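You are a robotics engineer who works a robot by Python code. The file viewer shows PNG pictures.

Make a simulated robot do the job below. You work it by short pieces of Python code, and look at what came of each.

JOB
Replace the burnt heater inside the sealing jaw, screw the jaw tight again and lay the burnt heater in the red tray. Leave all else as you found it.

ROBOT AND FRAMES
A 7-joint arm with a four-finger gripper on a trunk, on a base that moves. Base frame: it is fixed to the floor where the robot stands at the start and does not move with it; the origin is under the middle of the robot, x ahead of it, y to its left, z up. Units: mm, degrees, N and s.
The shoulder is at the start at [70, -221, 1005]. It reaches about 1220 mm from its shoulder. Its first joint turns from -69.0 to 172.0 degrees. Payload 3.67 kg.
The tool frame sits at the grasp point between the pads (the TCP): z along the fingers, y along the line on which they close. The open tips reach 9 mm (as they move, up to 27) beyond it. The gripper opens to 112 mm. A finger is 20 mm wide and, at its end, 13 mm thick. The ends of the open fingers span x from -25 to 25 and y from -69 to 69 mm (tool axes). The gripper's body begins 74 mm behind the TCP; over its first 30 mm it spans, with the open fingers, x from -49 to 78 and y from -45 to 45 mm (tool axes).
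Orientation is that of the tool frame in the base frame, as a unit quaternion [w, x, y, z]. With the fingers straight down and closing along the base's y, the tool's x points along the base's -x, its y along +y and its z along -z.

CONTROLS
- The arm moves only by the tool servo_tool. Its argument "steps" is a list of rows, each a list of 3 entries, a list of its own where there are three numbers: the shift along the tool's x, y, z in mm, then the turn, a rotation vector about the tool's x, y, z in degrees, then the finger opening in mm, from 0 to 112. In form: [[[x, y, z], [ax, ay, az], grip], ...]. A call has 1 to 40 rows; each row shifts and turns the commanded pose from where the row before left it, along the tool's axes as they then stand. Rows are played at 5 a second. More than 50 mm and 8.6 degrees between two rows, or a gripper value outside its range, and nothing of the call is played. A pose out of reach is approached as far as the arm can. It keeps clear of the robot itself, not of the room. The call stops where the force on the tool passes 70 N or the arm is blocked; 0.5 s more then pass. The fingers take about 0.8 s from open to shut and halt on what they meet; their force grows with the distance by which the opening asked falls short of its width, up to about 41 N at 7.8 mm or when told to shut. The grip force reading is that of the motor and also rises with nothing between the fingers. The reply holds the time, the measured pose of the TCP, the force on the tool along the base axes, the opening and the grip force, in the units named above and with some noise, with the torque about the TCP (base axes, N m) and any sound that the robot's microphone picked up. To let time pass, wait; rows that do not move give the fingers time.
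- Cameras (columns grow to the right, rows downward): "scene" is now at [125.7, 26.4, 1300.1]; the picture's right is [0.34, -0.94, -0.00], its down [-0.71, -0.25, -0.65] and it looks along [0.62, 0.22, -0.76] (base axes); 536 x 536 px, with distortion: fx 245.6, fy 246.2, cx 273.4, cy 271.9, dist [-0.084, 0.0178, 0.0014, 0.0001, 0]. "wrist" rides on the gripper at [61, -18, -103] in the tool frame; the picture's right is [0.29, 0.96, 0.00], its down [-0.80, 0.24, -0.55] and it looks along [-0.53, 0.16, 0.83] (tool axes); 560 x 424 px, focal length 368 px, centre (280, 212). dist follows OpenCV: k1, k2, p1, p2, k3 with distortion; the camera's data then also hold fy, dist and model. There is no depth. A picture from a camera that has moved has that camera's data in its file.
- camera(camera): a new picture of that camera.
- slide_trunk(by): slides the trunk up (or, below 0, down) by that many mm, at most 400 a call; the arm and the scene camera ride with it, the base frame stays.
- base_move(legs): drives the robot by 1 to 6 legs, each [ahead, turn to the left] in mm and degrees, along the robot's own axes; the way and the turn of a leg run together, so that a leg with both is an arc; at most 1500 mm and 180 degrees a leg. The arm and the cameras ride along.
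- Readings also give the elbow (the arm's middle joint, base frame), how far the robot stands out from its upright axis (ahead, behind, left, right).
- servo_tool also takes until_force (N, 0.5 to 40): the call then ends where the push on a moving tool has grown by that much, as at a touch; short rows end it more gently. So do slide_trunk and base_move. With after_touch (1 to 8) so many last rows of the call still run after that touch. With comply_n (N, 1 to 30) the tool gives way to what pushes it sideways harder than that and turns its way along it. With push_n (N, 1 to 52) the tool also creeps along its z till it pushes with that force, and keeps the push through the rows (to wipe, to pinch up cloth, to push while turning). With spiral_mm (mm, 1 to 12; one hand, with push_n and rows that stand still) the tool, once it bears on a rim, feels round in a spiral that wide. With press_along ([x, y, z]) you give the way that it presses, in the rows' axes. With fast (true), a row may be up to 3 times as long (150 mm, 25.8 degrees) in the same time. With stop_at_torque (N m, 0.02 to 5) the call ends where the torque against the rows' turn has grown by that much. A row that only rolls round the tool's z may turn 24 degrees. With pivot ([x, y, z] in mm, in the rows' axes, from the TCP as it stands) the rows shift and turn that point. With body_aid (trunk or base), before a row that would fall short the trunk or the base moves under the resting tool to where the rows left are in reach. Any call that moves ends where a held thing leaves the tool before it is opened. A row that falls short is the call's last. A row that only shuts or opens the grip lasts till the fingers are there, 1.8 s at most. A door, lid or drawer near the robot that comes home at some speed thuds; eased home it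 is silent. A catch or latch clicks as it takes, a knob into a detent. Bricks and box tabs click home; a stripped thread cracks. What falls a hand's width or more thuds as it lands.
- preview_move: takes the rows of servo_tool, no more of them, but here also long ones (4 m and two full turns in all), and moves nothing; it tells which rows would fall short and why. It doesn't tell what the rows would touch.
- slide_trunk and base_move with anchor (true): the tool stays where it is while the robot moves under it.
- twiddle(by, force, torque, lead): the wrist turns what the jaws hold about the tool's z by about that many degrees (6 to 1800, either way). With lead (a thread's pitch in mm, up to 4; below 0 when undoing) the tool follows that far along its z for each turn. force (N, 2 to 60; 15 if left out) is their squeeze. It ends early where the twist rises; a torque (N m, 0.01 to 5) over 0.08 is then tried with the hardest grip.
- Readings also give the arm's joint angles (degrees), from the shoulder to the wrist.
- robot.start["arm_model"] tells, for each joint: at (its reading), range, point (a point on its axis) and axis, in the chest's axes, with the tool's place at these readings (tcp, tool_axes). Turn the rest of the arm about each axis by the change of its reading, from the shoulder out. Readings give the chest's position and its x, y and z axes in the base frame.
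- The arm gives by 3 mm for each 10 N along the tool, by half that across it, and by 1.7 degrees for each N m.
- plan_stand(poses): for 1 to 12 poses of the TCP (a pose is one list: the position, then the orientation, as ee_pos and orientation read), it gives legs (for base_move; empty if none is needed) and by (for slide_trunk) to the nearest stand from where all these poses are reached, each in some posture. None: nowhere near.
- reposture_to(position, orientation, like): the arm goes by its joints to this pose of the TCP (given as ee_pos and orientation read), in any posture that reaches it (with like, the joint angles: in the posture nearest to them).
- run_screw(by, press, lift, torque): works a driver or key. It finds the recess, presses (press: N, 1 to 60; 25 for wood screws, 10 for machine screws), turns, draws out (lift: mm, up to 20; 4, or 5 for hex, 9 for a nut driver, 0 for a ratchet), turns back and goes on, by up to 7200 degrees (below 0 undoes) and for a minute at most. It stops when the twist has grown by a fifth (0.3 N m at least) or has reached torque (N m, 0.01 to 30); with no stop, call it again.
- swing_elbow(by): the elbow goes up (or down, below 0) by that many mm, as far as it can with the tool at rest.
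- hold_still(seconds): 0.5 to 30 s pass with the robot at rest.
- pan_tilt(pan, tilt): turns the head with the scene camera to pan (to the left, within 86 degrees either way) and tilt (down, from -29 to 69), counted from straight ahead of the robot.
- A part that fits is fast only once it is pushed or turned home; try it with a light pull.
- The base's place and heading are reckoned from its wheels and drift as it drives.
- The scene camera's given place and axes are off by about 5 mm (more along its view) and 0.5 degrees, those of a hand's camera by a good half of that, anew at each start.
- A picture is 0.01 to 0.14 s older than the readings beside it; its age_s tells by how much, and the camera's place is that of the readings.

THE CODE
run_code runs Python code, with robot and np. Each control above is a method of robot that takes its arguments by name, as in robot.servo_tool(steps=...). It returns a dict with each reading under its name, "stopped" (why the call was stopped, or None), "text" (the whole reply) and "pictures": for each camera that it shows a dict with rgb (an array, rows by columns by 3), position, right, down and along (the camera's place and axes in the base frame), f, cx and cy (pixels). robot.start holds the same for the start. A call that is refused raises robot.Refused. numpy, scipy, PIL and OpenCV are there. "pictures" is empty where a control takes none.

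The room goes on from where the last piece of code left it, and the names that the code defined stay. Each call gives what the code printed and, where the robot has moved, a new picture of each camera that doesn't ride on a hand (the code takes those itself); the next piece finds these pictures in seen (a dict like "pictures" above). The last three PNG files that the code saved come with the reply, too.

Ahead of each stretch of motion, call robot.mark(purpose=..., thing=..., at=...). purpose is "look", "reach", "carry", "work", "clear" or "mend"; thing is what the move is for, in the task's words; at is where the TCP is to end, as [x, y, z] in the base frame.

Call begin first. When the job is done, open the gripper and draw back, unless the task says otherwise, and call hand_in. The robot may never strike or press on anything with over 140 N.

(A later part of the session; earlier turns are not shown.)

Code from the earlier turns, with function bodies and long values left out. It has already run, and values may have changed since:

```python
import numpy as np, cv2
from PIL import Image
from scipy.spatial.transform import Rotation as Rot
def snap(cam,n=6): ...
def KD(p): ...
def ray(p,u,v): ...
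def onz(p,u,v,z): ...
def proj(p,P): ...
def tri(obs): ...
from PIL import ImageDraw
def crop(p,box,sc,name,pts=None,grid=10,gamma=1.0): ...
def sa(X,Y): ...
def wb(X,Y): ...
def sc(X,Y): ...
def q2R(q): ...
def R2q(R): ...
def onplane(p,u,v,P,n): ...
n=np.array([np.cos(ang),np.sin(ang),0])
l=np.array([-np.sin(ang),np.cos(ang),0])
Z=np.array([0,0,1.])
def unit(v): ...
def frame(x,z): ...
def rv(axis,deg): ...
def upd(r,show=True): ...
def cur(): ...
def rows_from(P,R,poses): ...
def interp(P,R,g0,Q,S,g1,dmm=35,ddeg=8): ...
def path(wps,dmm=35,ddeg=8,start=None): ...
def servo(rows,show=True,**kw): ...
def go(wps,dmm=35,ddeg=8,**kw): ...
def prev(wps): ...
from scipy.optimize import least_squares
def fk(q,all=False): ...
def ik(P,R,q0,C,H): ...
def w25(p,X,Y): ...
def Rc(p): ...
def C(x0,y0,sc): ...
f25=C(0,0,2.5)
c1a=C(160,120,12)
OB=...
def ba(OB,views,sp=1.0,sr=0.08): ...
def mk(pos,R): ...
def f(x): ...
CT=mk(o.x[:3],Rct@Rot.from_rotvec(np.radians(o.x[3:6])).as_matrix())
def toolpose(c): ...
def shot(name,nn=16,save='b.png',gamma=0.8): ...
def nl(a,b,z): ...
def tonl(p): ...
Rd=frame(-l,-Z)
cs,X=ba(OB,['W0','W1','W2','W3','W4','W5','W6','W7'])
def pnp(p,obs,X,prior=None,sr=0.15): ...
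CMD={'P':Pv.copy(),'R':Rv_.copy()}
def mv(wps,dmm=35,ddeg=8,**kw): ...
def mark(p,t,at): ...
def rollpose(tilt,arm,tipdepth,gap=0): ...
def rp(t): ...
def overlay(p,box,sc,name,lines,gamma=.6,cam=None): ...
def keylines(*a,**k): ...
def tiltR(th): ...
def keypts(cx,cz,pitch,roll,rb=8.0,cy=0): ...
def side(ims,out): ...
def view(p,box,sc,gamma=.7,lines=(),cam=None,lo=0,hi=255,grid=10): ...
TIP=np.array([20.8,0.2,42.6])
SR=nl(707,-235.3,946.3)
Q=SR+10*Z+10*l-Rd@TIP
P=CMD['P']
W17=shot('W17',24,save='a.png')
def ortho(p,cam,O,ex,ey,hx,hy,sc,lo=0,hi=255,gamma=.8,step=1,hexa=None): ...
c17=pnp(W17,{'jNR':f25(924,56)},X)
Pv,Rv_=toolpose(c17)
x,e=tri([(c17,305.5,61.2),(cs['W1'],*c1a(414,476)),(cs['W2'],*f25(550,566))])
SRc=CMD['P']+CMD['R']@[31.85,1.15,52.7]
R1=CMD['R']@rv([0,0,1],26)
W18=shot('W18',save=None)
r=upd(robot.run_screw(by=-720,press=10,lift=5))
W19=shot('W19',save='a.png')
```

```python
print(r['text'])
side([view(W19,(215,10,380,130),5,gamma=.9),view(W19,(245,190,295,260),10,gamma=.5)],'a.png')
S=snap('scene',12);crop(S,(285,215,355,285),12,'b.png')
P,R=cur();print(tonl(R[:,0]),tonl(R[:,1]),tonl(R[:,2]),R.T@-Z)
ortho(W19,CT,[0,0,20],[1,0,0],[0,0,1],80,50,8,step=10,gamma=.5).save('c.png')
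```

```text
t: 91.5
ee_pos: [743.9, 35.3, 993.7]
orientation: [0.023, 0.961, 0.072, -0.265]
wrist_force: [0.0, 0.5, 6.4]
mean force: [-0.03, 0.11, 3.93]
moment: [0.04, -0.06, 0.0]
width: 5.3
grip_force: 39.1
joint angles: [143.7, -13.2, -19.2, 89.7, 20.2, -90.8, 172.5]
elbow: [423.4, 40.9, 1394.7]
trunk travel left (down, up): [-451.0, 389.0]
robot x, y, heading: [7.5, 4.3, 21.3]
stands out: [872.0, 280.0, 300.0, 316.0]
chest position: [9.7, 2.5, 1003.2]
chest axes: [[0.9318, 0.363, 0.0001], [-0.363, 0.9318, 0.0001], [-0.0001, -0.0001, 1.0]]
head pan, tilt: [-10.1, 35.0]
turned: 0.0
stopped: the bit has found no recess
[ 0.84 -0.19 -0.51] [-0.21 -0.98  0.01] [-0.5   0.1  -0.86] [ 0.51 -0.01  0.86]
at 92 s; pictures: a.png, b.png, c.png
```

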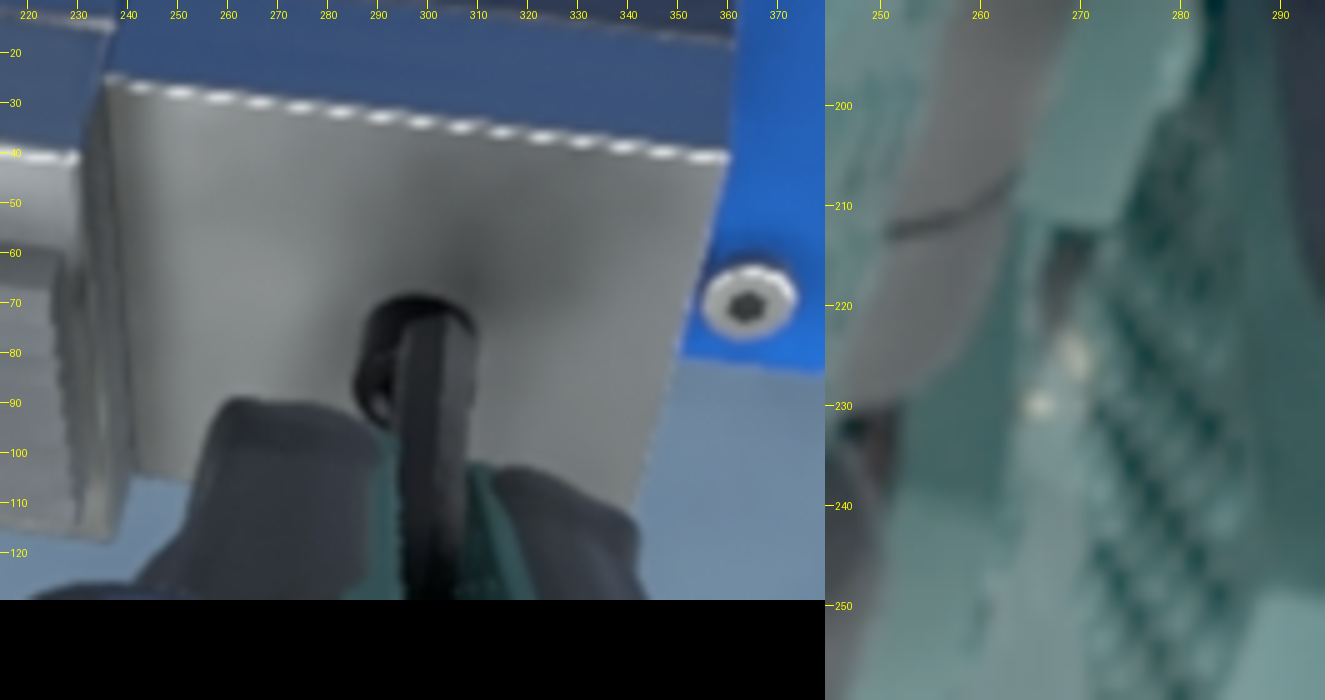

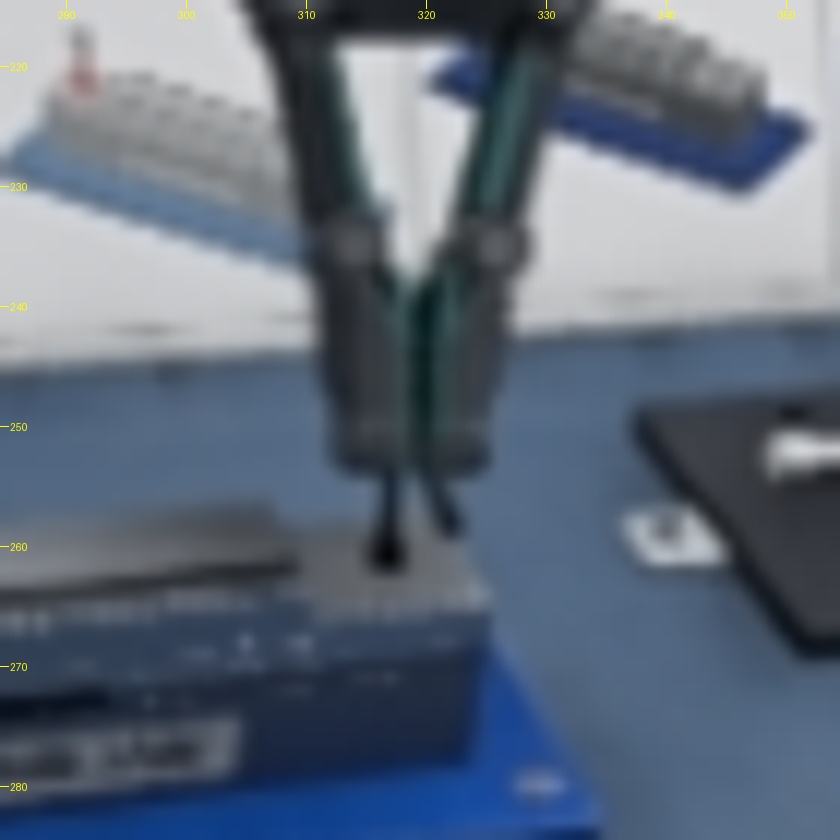

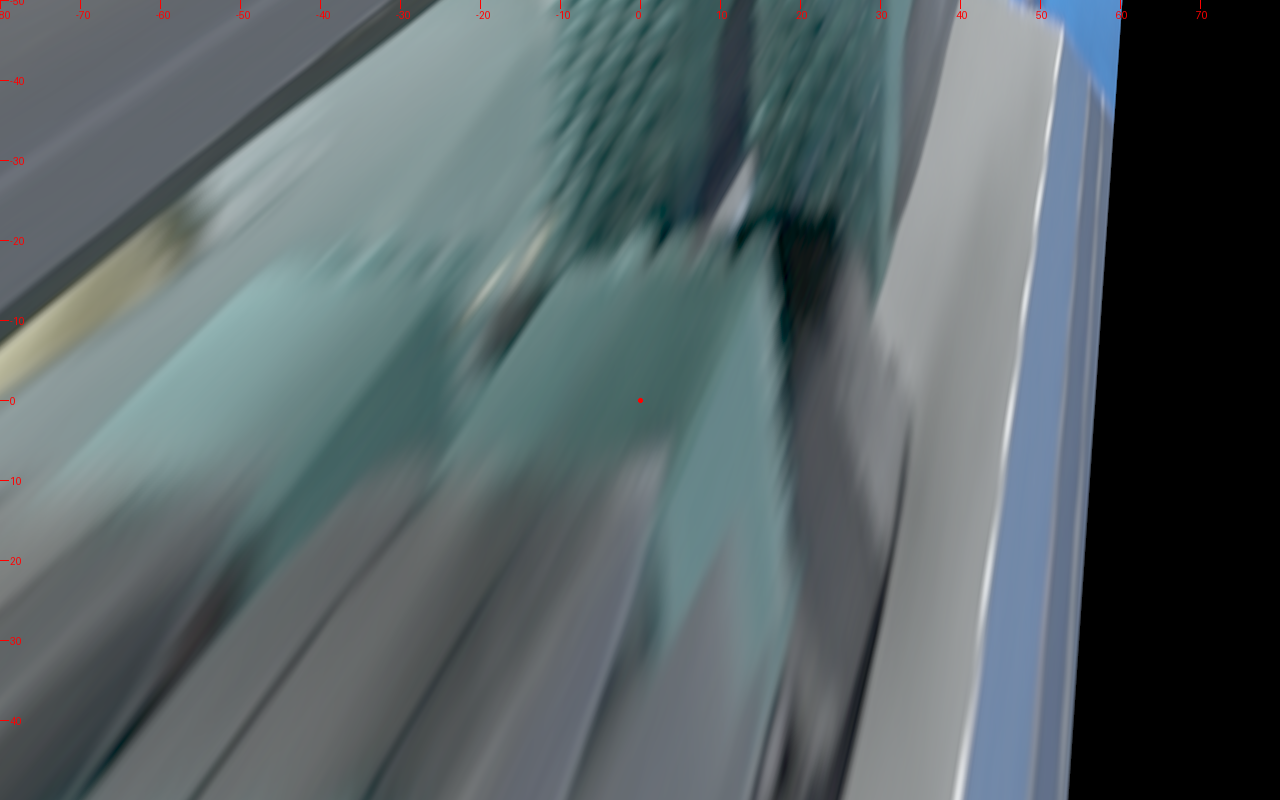

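```python
c19=C(215,10,5)
OB['W17']={'jNR':f25(924,56)}
OB['W19']={'jFR':c19(732,157),'bsFR':c19(746,306),'rLoN':f25(1159,422),'rLiN':f25(1237,434),'rLoF':f25(1286,274),'rLiF':f25(1384,286),'tLF':f25(1143,270),'tLN':f25(1104,338),'stepNR':c19(113,543),'stepFR':c19(79,158),'jfr':c19(104,78),'jnr':c19(135,474)}
OB['W1'].update(stepFR=c1a(696,835),stepNR=c1a(815,340));OB['W2'].update(stepFR=f25(534,636),stepNR=f25(626,626),jfr=f25(541,623))
cs2,X2=ba(OB,['W0','W1','W2','W3','W4','W5','W6','W7','W8','W10','W17','W19'])
for k in X2: print(k,tonl(X2[k]), tonl(X2[k]-X[k]) if k in X else '')
Pv,Rv_=toolpose(cs2['W19'])
x,e=tri([(cs2['W17'],305.5,61.2),(cs2['W1'],*c1a(414,476)),(cs2['W2'],*f25(550,566)),(cs2['W19'],297.3,82.5)]);print(tonl(x),e)
print(Rv_.T@(x+2.5*Z-Pv),Rv_.T@-Z)
def circ(Cn,r,ex=(1,0,0),ey=(0,1,0)): a=np.linspace(0,2*np.pi,25)[:,None];return Cn+r*np.cos(a)*np.array(ex)+r*np.sin(a)*np.array(ey)
hd=[(circ(x+h*Z,4.5)-Pv)@Rv_ for h in (-2.7,2.7)]
tp=Rv_.T@(x+2.7*Z-Pv)
ims=[]
for pt in (-28,):
    a=np.radians(-pt);kl=keylines(tp[0]+2.0-33.1*np.sin(a),tp[2]-1.2-33.1*np.cos(a),pt,0.5)
    ims+=[view(W19,(275,60,325,150),12,lines=kl+hd,gamma=.5),view(W19,(245,170,295,260),12,lines=kl,gamma=.5)]
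side(ims,'a.png')
```

```text
mount [ 1.47  0.49 -3.57 -0.4  -0.32  0.29] rms 17.458330572904146
W0 [-1.41  1.16 -0.36  0.01  0.02  0.13]
W1 [ 0.29 -0.03 -0.57 -0.01 -0.   -0.03]
W2 [-0.67 -1.56 -0.8  -0.02  0.03 -0.06]
W3 [-0.19  0.73 -0.67 -0.02 -0.   -0.06]
W4 [-0.3  -0.85 -0.24  0.01  0.03  0.08]
W5 [-0.16  0.34  0.41  0.12 -0.01  0.02]
W6 [ 0.74  0.08  1.61  0.   -0.01  0.06]
W7 [-0.02 -0.19 -0.04 -0.01 -0.    0.02]
W8 [-0.44  0.28  0.39 -0.03  0.01  0.03]
W10 [-0.26 -0.52 -0.07 -0.   -0.01  0.06]
W17 [ 0.46  1.05 -0.13  0.01 -0.01 -0.  ]
W19 [ 0.91  0.11  2.01 -0.05  0.   -0.25]
bsFR [ 735.   -269.46  901.91] [-5.44 -2.24  6.2 ]
bsNR [ 675.53 -267.92  897.43] [-0.4  -0.22  1.68]
jFR [ 728.05 -256.15  940.07] [ 0.81 -1.12 -0.04]
jNR [ 686.59 -256.    940.8 ] [-0.21 -0.37  0.63]
jfr [ 728.27 -211.01  939.87] 
jnr [ 688.01 -210.63  940.4 ] [ 1.32  0.07 -0.82]
kmark [ 613.73 -405.09  902.81] [-1.42 -0.01  1.26]
ktip [ 609.64 -357.85  902.15] [-1.18  0.11  1.52]
plL [ 783.28 -351.25  891.21] [-2.99 -1.63  3.26]
rLiF [ 661.91 -376.53  896.69] [-1.02 -0.07  0.59]
rLiN [ 602.   -376.61  897.23] [-1.31  0.1   1.6 ]
rLoF [ 662.14 -354.56  896.65] [-1.02 -0.36  0.87]
rLoN [ 601.48 -354.24  896.63] [-1.    0.17  1.39]
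rRiF [ 661.84 -437.04  897.01] [-1.62 -0.25  1.12]
rRiN [ 601.59 -437.09  896.46] [-1.72 -0.02  1.55]
rRoN [ 601.78 -458.94  896.14] [-1.77  0.13  1.29]
stepFR [ 727.73 -210.74  947.58] 
stepNR [ 687.89 -210.51  948.36] 
tLF [ 644.28 -332.03  884.41] [-0.65  0.06  0.71]
tLN [ 619.71 -332.33  884.82] [-0.81 -0.1   1.44]
[ 707.59 -235.62  943.78] [1.11, 0.07, 0.72, 0.79]
[22.57  0.22 46.5 ] [ 0.52 -0.01  0.86]
at 92 s; pictures: a.png
```

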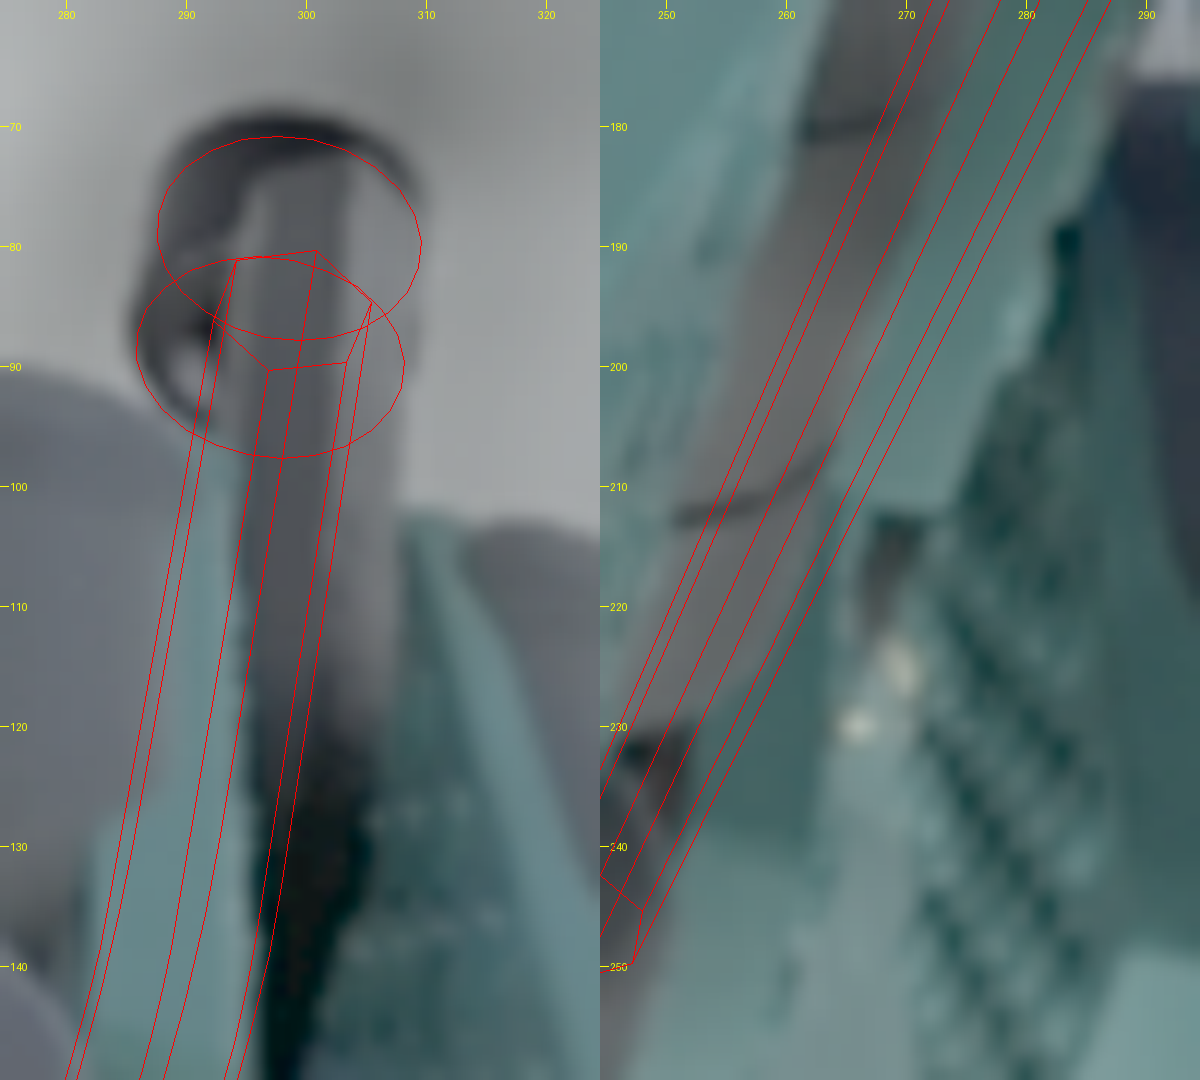

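```python
OB['W19']['bsNR']=OB['W19'].pop('bsFR')
cs2,X2=ba(OB,['W0','W1','W2','W3','W4','W5','W6','W7','W8','W10','W17','W19'])
for k in X2: print(k,tonl(X2[k]), tonl(X2[k]-X[k]) if k in X else '')
Pv,Rv_=toolpose(cs2['W19'])
x,e=tri([(cs2['W17'],305.5,61.2),(cs2['W1'],*c1a(414,476)),(cs2['W2'],*f25(550,566)),(cs2['W19'],297.3,82.5)]);print(tonl(x),e)
tp=Rv_.T@(x+2.7*Z-Pv);dn=Rv_.T@-Z;print(tp,dn)
hd=[(circ(x+h*Z,4.5)-Pv)@Rv_ for h in (-2.7,2.7)]
soff=np.array([316.7,260.6])-proj(S,x)[0];print('scene off',soff)
def f(a):
    k=keypts(*a);rid=proj(CT,k[-2:,0]);dv=unit(rid[0]-rid[1]);q=np.array([301.6,112])-rid[1]
    end=proj(S,Pv+Rv_@k[0].mean(0))[0]+soff
    return np.r_[(rid[1]-[303.6,72.3])/.4,(dv[0]*q[1]-dv[1]*q[0])/.4,((k[-1]-tp)@dn).max()/.7,(end-[322,258.7])/.6,(a[3]-.5)/.5]
o=least_squares(f,[15,12,-17,.5]);print(o.x,o.fun);KP=o.x
kl=keylines(*KP);print(keypts(*KP)[-1].mean(0))
side([view(W19,(275,60,325,150),12,lines=kl+hd,gamma=.5),view(W19,(225,190,295,300),10,lines=kl,gamma=.5)],'a.png')
```

```text
mount [-0.66  1.12 -1.59 -0.13  0.14  0.27] rms 0.8121442308446674
W0 [ 0.04  1.42 -0.6  -0.    0.01  0.24]
W1 [ 0.36  0.05 -0.18 -0.   -0.02 -0.  ]
W2 [-1.04 -1.07 -0.07  0.    0.02 -0.05]
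W3 [-0.17  0.92 -0.41  0.01  0.01 -0.03]
W4 [-0.3  -0.77 -0.56 -0.04  0.05  0.02]
W5 [-0.21  0.24  0.21  0.01  0.02 -0.02]
W6 [ 0.71  0.22  1.43  0.02 -0.01  0.01]
W7 [ 0.31  0.15  0.1   0.01 -0.01  0.01]
W8 [-0.   -0.28  0.05 -0.01 -0.01  0.05]
W10 [ 0.04 -0.41  0.09  0.   -0.01  0.06]
W17 [ 0.04  0.73 -0.04  0.01 -0.   -0.  ]
W19 [ 0.08 -0.    0.44 -0.02 -0.   -0.03]
bsFR [ 740.54 -266.85  895.13] [ 0.1   0.37 -0.58]
bsNR [ 675.83 -267.07  895.76] [-0.1   0.63  0.02]
jFR [ 727.42 -254.95  939.81] [ 0.18  0.08 -0.3 ]
jNR [ 686.87 -255.23  940.02] [ 0.06  0.41 -0.15]
jfr [ 727.3  -210.51  939.67] 
jnr [ 687.63 -210.42  939.87] [ 0.94  0.29 -1.34]
kmark [ 614.75 -404.17  901.68] [-0.4   0.92  0.13]
ktip [ 610.67 -357.09  900.64] [-0.16  0.87  0.  ]
plL [ 786.43 -349.09  887.01] [ 0.16  0.53 -0.94]
rLiF [ 662.68 -375.49  895.56] [-0.25  0.97 -0.54]
rLiN [ 602.98 -375.83  896.08] [-0.33  0.87  0.44]
rLoF [ 662.79 -353.57  895.61] [-0.37  0.63 -0.17]
rLoN [ 602.4  -353.52  895.32] [-0.08  0.88  0.07]
rRiF [ 663.02 -435.96  895.55] [-0.44  0.83 -0.34]
rRiN [ 602.7  -436.08  895.44] [-0.61  0.98  0.53]
rRoN [ 602.93 -457.91  895.16] [-0.62  1.16  0.31]
stepFR [ 726.79 -210.23  947.34] 
stepNR [ 687.63 -210.19  947.87] 
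tLF [ 644.92 -331.19  883.06] [-0.01  0.9  -0.64]
tLN [ 620.37 -331.62  883.65] [-0.15  0.61  0.27]
[ 707.48 -234.89  943.33] [0.76, 0.04, 0.58, 0.54]
[23.4  -0.13 43.66] [ 0.51 -0.01  0.86]
scene off [ 1.27 -1.12]
[ 18.38   8.59 -17.62  -0.13] [ 1.15 -0.03 -1.55  0.19 -0.27 -1.07 -1.25]
[28.4  -0.07 40.14]
at 92 s; pictures: a.png
```

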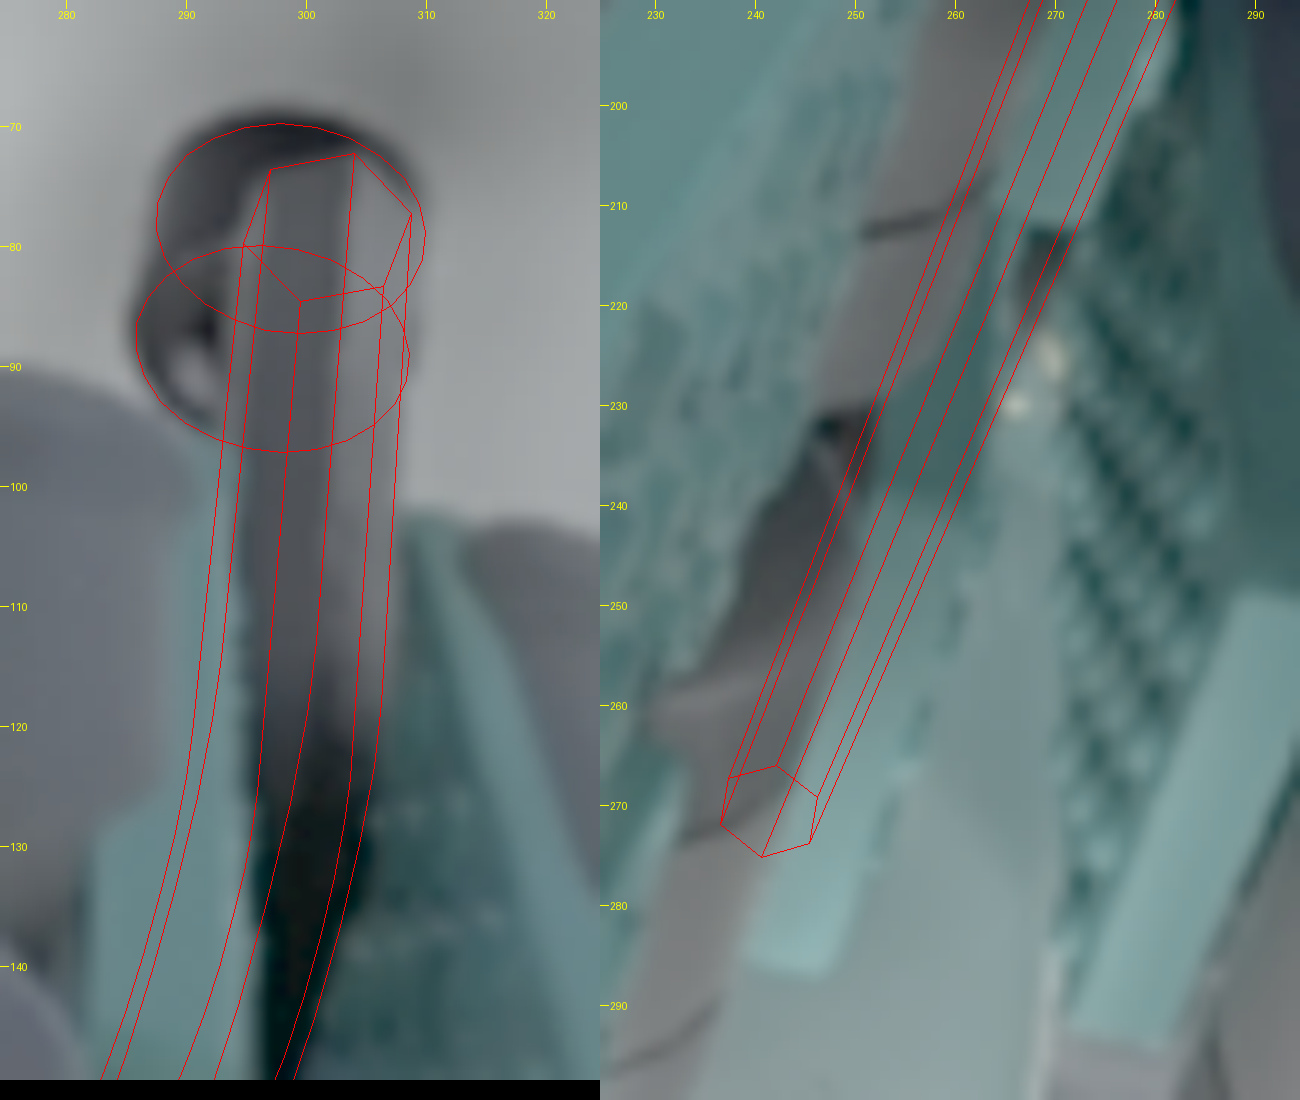

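```python
X=X2;cs=cs2;MOUNT=np.array([-0.66,1.12,-1.59,-0.13,0.14,0.27])
SR=nl(707.3,-235,945.8)
CMD['P'],CMD['R']=Pv.copy(),Rv_.copy()
tipT=np.array([28.2,0,41.0])
def Rpsi(psi,pitch=0): return Rd@rv([0,0,1],psi)@rv([0,1,0],pitch)
R1=Rpsi(206,-17.6);print(R1.T@-Z)
xh=Rpsi(206)[:,0]
t0=Pv+Rv_@tipT;t1=SR+9*Z-9*xh
w=Rot.from_matrix(Rv_.T@R1).as_rotvec()
wps=[(Pv+9*Z,Rv_,0)]
for t in np.arange(1,11)/10:
    R=Rv_@Rot.from_rotvec(w*t).as_matrix();wps.append(((t0+9*Z)*(1-t)+t1*t-R@tipT,R,0))
mark('mend','hex key',wps[-1][0])
mv(wps,ddeg=8.5)
W20=shot('W20',24,save='a.png')
c20=pnp(W20,{},X) if False else None
```

```text
[0.3  0.   0.95]
{'t': 94.3, 'ee_pos': [738.8, 11.3, 998.3], 'orientation': [0.101, 0.73, 0.667, -0.113], 'wrist_force': [0.5, 1.3, -0.8], 'moment': [0.03, 0.0, 0.0], 'width': 5.3, 'grip_force': 39.3, 'joint angles': [156.8, -8.1, -4.3, 103.7, -7.4, -61.4, 119.2], 'stopped': None}
   >> ["joints allow a turn about the tool's z of: [20.0, -340.0]"]
W20 cam in tool [  60.92  -16.51 -104.07]
at 94 s; pictures: scene, a.png
```

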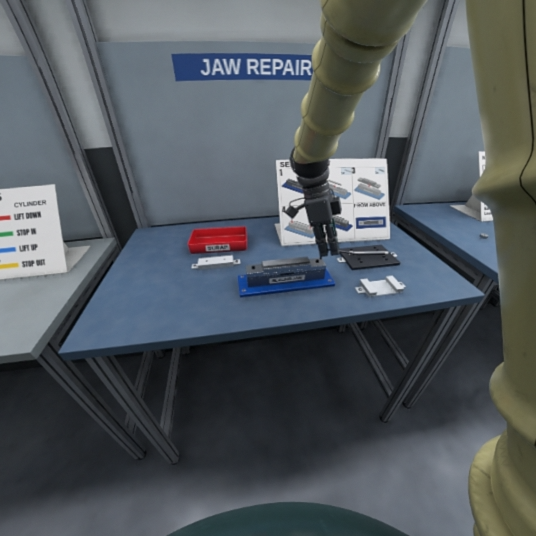

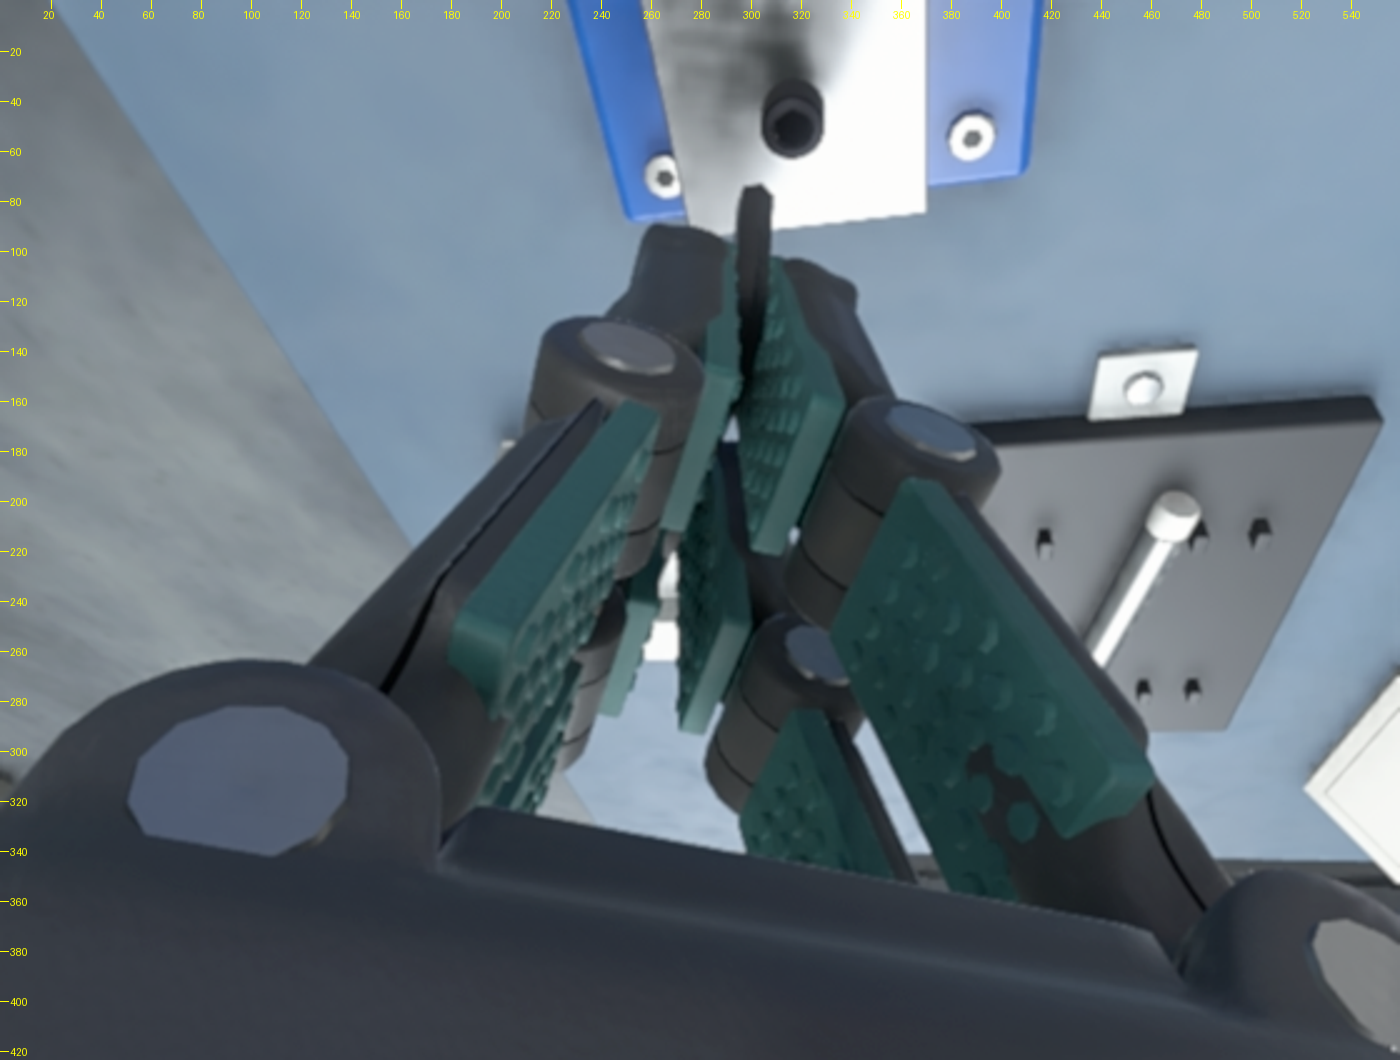

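```python
OB['W20']={'jFR':f25(927,212),'bsFR':f25(972,138),'bsNR':f25(665,178),'plL':f25(1143,389)}
c20=pnp(W20,OB['W20'],X);Pv,Rv_=toolpose(c20);print(tonl(Pv),tonl(CMD['P']),np.degrees(Rot.from_matrix(CMD['R'].T@Rv_).as_rotvec()))
yh=unit(Rv_[:,1]*[1,1,0]);xh=np.cross(yh,-Z)
print('tip rel',np.array([xh,yh,-Z])@(Pv+Rv_@tipT-SR))
side([ortho(W20,c20,SR,xh,yh,8,8,45,lo=15,hi=80,gamma=1,hexa=(0,0,2.9,0)),view(W20,(280,25,340,115),8,lines=keylines(18.2,9.4,-17.6,0),gamma=.5)],'a.png')
S=snap('scene',16);k=keypts(18.2,9.4,-17.6,0).mean(1)@Rv_.T+Pv
crop(S,(295,225,365,280),14,'b.png',pts=proj(S,k)+soff)
```

```text
pnp [-0.31 -1.74 -1.21 -0.06 -0.09 -0.16] 1.889276073925563
[ 694.86 -254.76  999.65] [ 697.   -256.11 1002.4 ] [0.04 0.22 0.23]
tip rel [-8.56 -2.4  -6.3 ]
at 94 s; pictures: a.png, b.png
```

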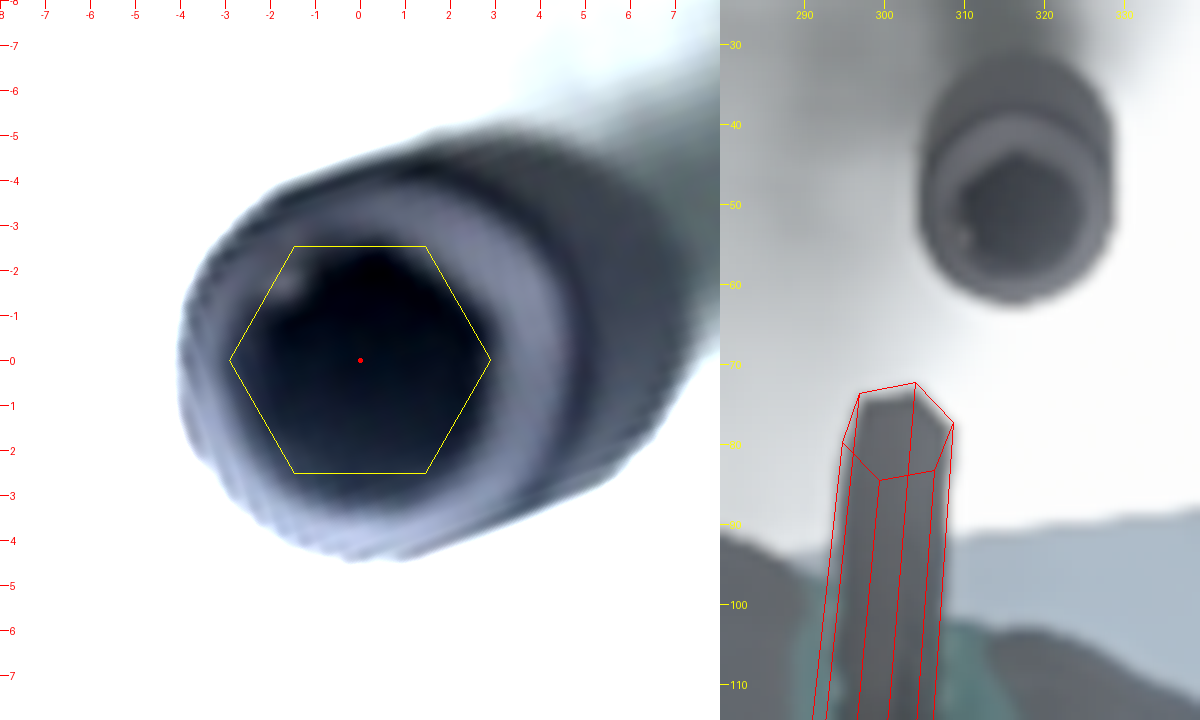

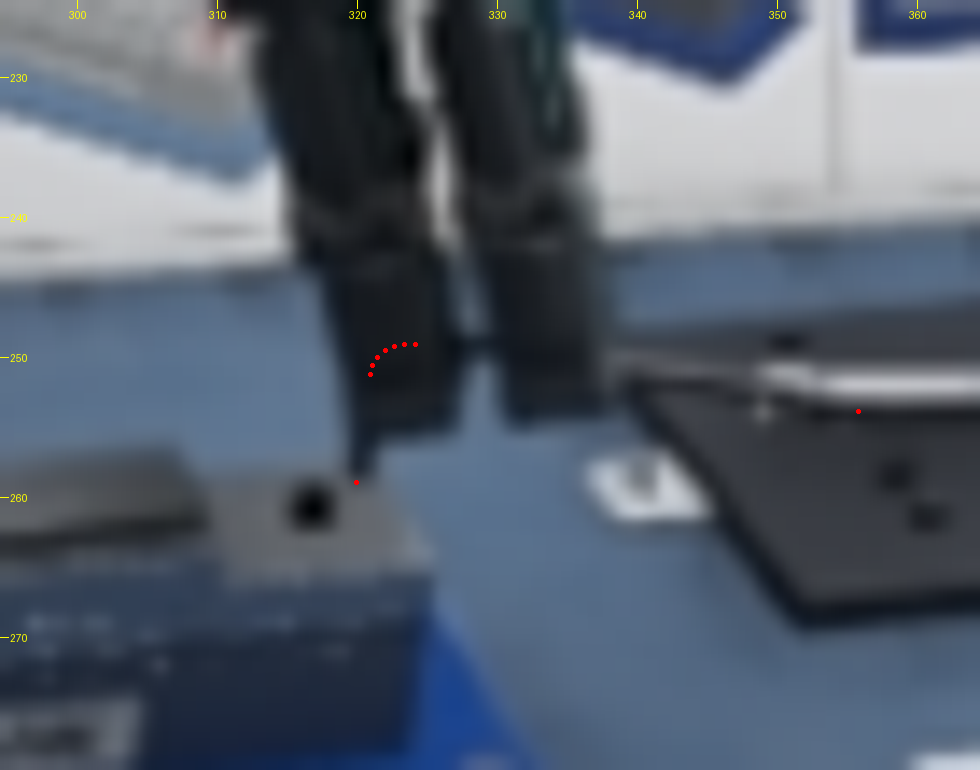

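```python
from scipy.ndimage import map_coordinates, gaussian_filter
from scipy.optimize import minimize
def sample(g,cam,Pp):
    Q=(Pp-cam['position'])@Rc(cam);u=cam['cx']+cam['f']*Q[...,0]/Q[...,2];v=cam['cy']+cam['f']*Q[...,1]/Q[...,2]
    return map_coordinates(g,[v,u],order=3,prefilter=False)
def hexfit(p,cam,O,ex,ey,x0=(0,0),show=True):
    g=np.minimum(p['rgb'].astype(float).mean(2),90);ex=np.array(ex,float);ey=np.array(ey,float)
    def sc_(x,a):
        an=np.radians(a+30+60*np.arange(6))[:,None];t=np.linspace(-1.4,1.4,7)[None]
        def val(r):
            xx=x[0]+r*np.cos(an)-t*np.sin(an);yy=x[1]+r*np.sin(an)+t*np.cos(an)
            return sample(g,cam,O+xx[...,None]*ex+yy[...,None]*ey)
        return -(val(x[2]+.25)-val(x[2]-.25)).mean()+20*max(0,abs(x[2]-2.7)-.3)
    res=[]
    for a in range(-30,30,3):
        o=minimize(sc_,[x0[0]+.05,x0[1]+.05,2.7],args=(a,),method='Powell',options=dict(xtol=.01,ftol=1e-3),bounds=[(x0[0]-1,x0[0]+1),(x0[1]-1,x0[1]+1),(2.3,3.1)]);res.append((a,-o.fun,*o.x))
    res=np.array(res);ph=np.degrees(np.angle((res[:,1]*np.exp(6j*np.radians(res[:,0]))).sum()))/6
    b=res[res[:,1].argmax()]
    if show: print('hex angle',round(ph,1),'best',b,'min',res[:,1].min())
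    return ph,b
ph,b=hexfit(W20,c20,SR,xh,yh,(.2,.3))
ph2,b2=hexfit(W17,CT,np.array([31,0,52.6]),[1,0,0],[0,1,0],(1.1,1.1))
side([ortho(W20,c20,SR,xh,yh,6,6,50,lo=10,hi=55,gamma=.7),ortho(W17,CT,[32,1,52.6],[1,0,0],[0,1,0],6,6,50,lo=10,hi=55,gamma=.7)],'a.png')
```

```text
hex angle 26.5 best [-27.    13.14   0.09   0.52   2.81] min 12.531611226233158
hex angle 26.1 best [27.   11.83  1.24  1.06  2.92] min 11.201819467768507
at 94 s; pictures: a.png
```

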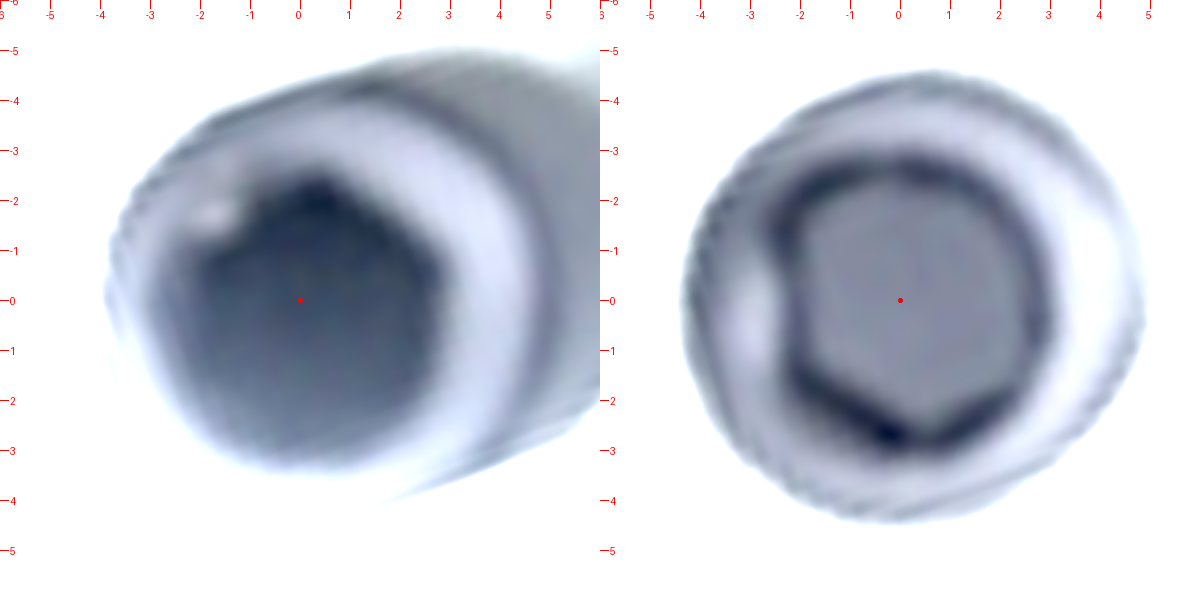

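```python
CMD['P'],CMD['R']=Pv.copy(),Rv_.copy()
tipT=np.array([27.9,-0.1,41.0]);Sx=SR+0.2*xh+0.3*yh
R1=Rpsi(180,-19)
mark('mend','hex key',Sx-3*Z-R1@tipT)
wps=[]
for t in np.arange(1,5)/4:
    R=Rpsi(206-26*t,-17.6-1.4*t);wps.append(((Pv+Rv_@tipT)*(1-t)+(Sx+2.5*Z)*t-R@tipT,R,0))
mv(wps)
W21=shot('W21',save='a.png')
def tp_(p):
    c=dict(p);c['position']=p['position']+Rc(p)@MOUNT[:3];c['right'],c['down'],c['along']=(Rc(p)@Rot.from_rotvec(np.radians(MOUNT[3:])).as_matrix()).T;return toolpose(c)
print(tp_(W21)[0]-CMD['P'])
hd=[(circ(Sx-h*Z,4.5)-CMD['P'])@CMD['R'] for h in (0,5.8)]
view(W21,(275,50,330,110),16,lines=hd,gamma=.5).save('b.png')
```

```text
{'t': 95.6, 'ee_pos': [749.6, 22.6, 995.6], 'orientation': [0.132, 0.558, 0.814, -0.095], 'wrist_force': [0.9, -0.2, -0.8], 'moment': [0.03, 0.0, -0.03], 'width': 5.3, 'grip_force': 39.5, 'joint angles': [158.2, -5.2, 0.5, 106.0, -17.4, -54.6, 103.0], 'stopped': None}
   >> ["joints allow a turn about the tool's z of: [40.0, -310.0]"]
W21 cam in tool [  58.99  -19.23 -101.45]
[-0.65 -0.73  0.22]
at 96 s; pictures: scene, a.png, b.png
```

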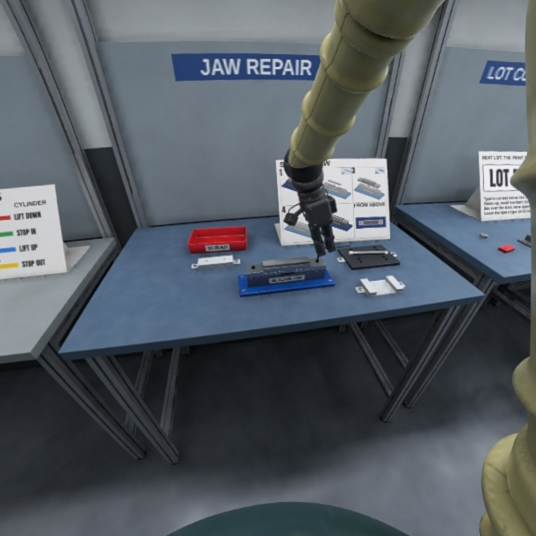

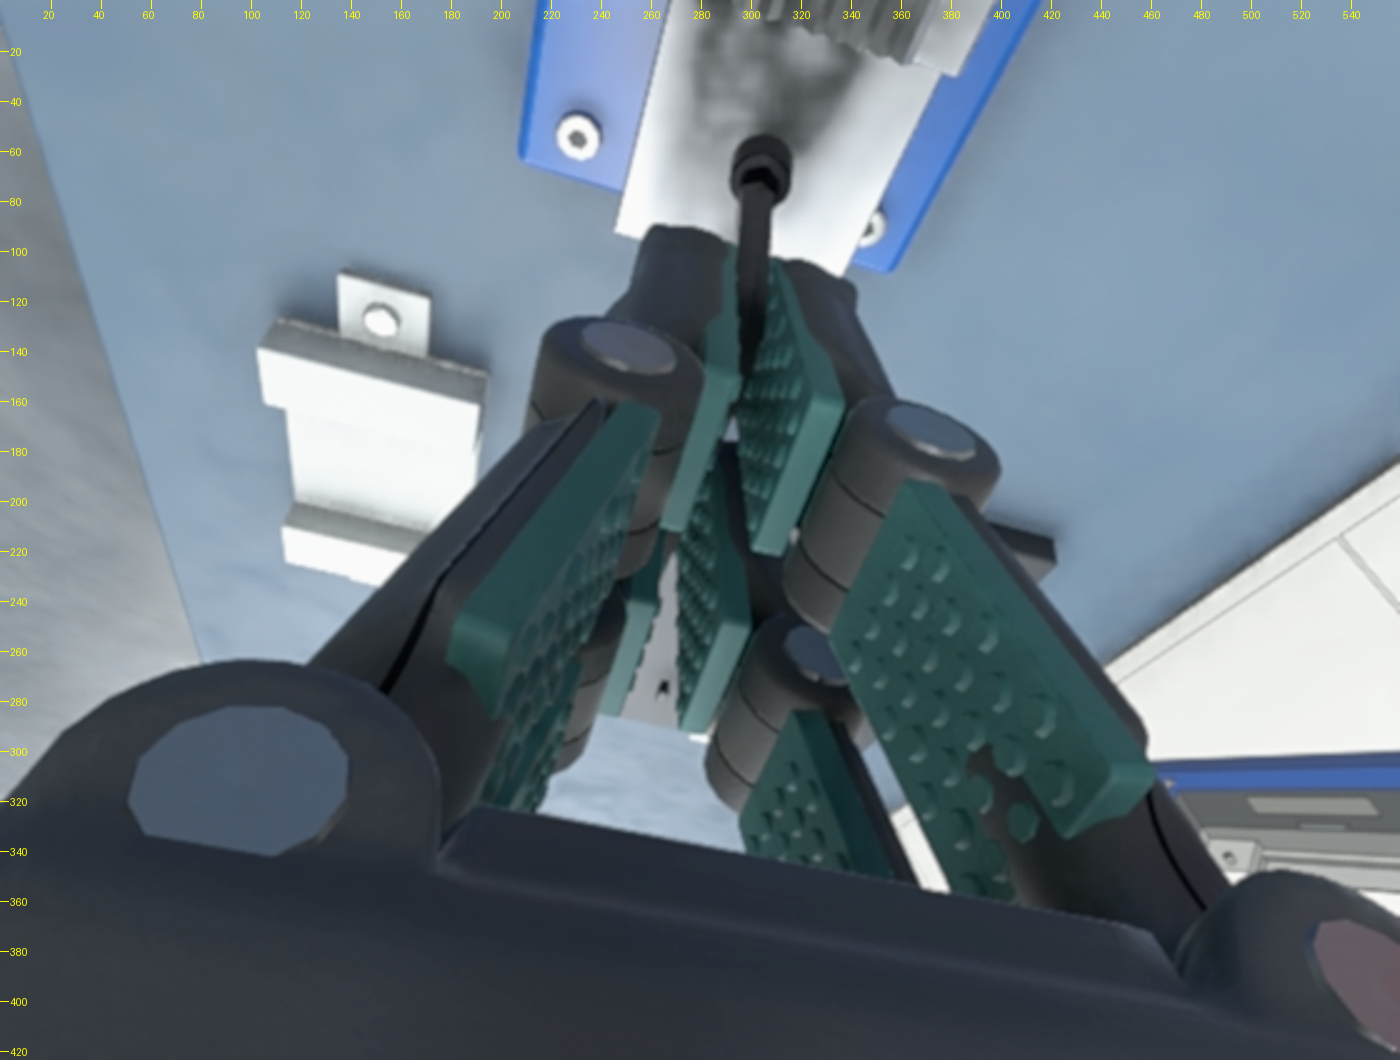

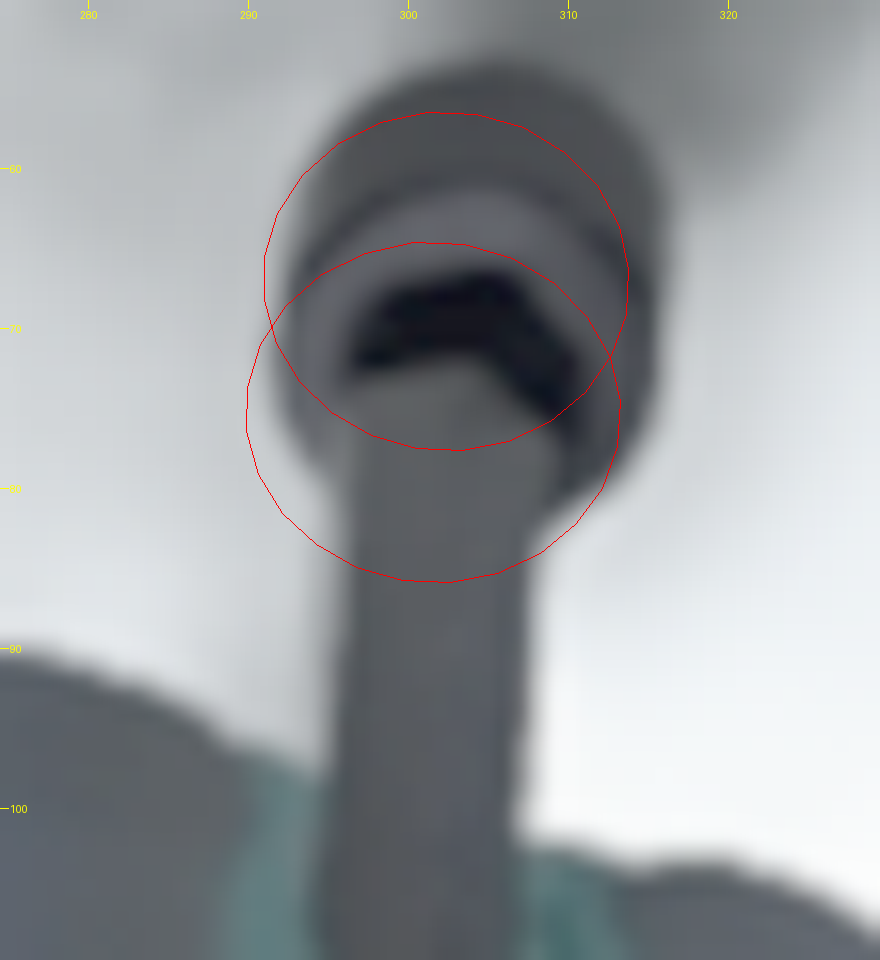

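```python
def headfit(p,Ct,dn,r=4.6,h=5.6,arc=100,show=False):
    # silhouette of the head against the bright jaw, in the tool frame; returns top centre
    g=np.log(p['rgb'].astype(float).mean(2)+10)
    ex=unit(np.array([1.,0,0])-dn*dn[0]);ey=np.cross(dn,ex)
    def pts(x,dr):
        Cn=Ct+x[0]*ex+x[1]*ey;a=np.radians(np.linspace(-arc,arc,41)-12)[:,None];u=np.cos(a)*ex+np.sin(a)*ey
        vw=CT['position']-Cn; front=(u@vw>0)[:,None]
        return Cn+(x[2]+dr)*u+front*h*dn
    def sc_(x): return -(sample(g,CT,pts(x,.3))-sample(g,CT,pts(x,-.3))).mean()+.5*(x[2]-r)**2
    G_=[(sc_([a,b,r]),a,b) for a in np.arange(-3,3.1,.5) for b in np.arange(-3,3.1,.5)];_,a,b=min(G_)
    o=minimize(sc_,[a+.01,b+.01,r],method='Nelder-Mead',options=dict(initial_simplex=np.array([a,b,r])+np.r_[np.zeros((1,3)),.2*np.eye(3)]))
    print('headfit',o.x,round(-o.fun,2))
    return Ct+o.x[0]*ex+o.x[1]*ey,pts(o.x,0),-o.fun
Ct,ol,q=headfit(W21,CMD['R'].T@(Sx-CMD['P']),CMD['R'].T@-Z)
Sx2=CMD['P']+CMD['R']@Ct;print(tonl(Sx2-Sx))
z0=tp_(W21)[0][2]
mv([(Sx2+2*Z-R1@tipT,R1,0)])
mv([(Sx2-5*Z-R1@tipT,R1,0,1.0)],until_force=4)
W22=shot('W22',save=None);print('went down',z0-tp_(W22)[0][2])
side([view(W21,(275,50,330,110),12,lines=[ol],gamma=.5),view(W22,(275,50,330,110),12,gamma=.5)],'b.png')
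```

```text
headfit [1.47 0.43 4.54] 0.61
[0.43 1.47 0.  ]
{'t': 96.2, 'ee_pos': [748.1, 23.7, 993.1], 'orientation': [0.133, 0.559, 0.813, -0.095], 'wrist_force': [0.2, 1.0, -0.1], 'moment': [0.02, 0.0, 0.01], 'width': 5.3, 'grip_force': 38.9, 'joint angles': [158.1, -5.3, 0.6, 105.9, -17.3, -54.6, 103.1], 'stopped': None}
   >> ["joints allow a turn about the tool's z of: [40.0, -310.0]"]
{'t': 97.6, 'ee_pos': [749.6, 22.6, 991.9], 'orientation': [0.133, 0.559, 0.813, -0.095], 'wrist_force': [-0.7, -0.2, 0.9], 'moment': [-0.04, 0.01, 0.0], 'width': 5.3, 'grip_force': 39.3, 'joint angles': [157.9, -5.4, 0.5, 106.0, -17.3, -54.3, 103.2], 'stopped': "stopped in row 5: the force on the tool changed by as much as was asked; the commanded pose now lies on the row's line, as far along as the tool got"}
   >> ["joints allow a turn about the tool's z of: [40.0, -310.0]", "stopped in row 5: the force on the tool changed by as much as was asked; the commanded pose now lies on the row's line, as far along as the tool got"]
W22 cam in tool [  60.2   -18.31 -103.11]
went down 2.572265932652954
at 98 s; pictures: scene, b.png
```

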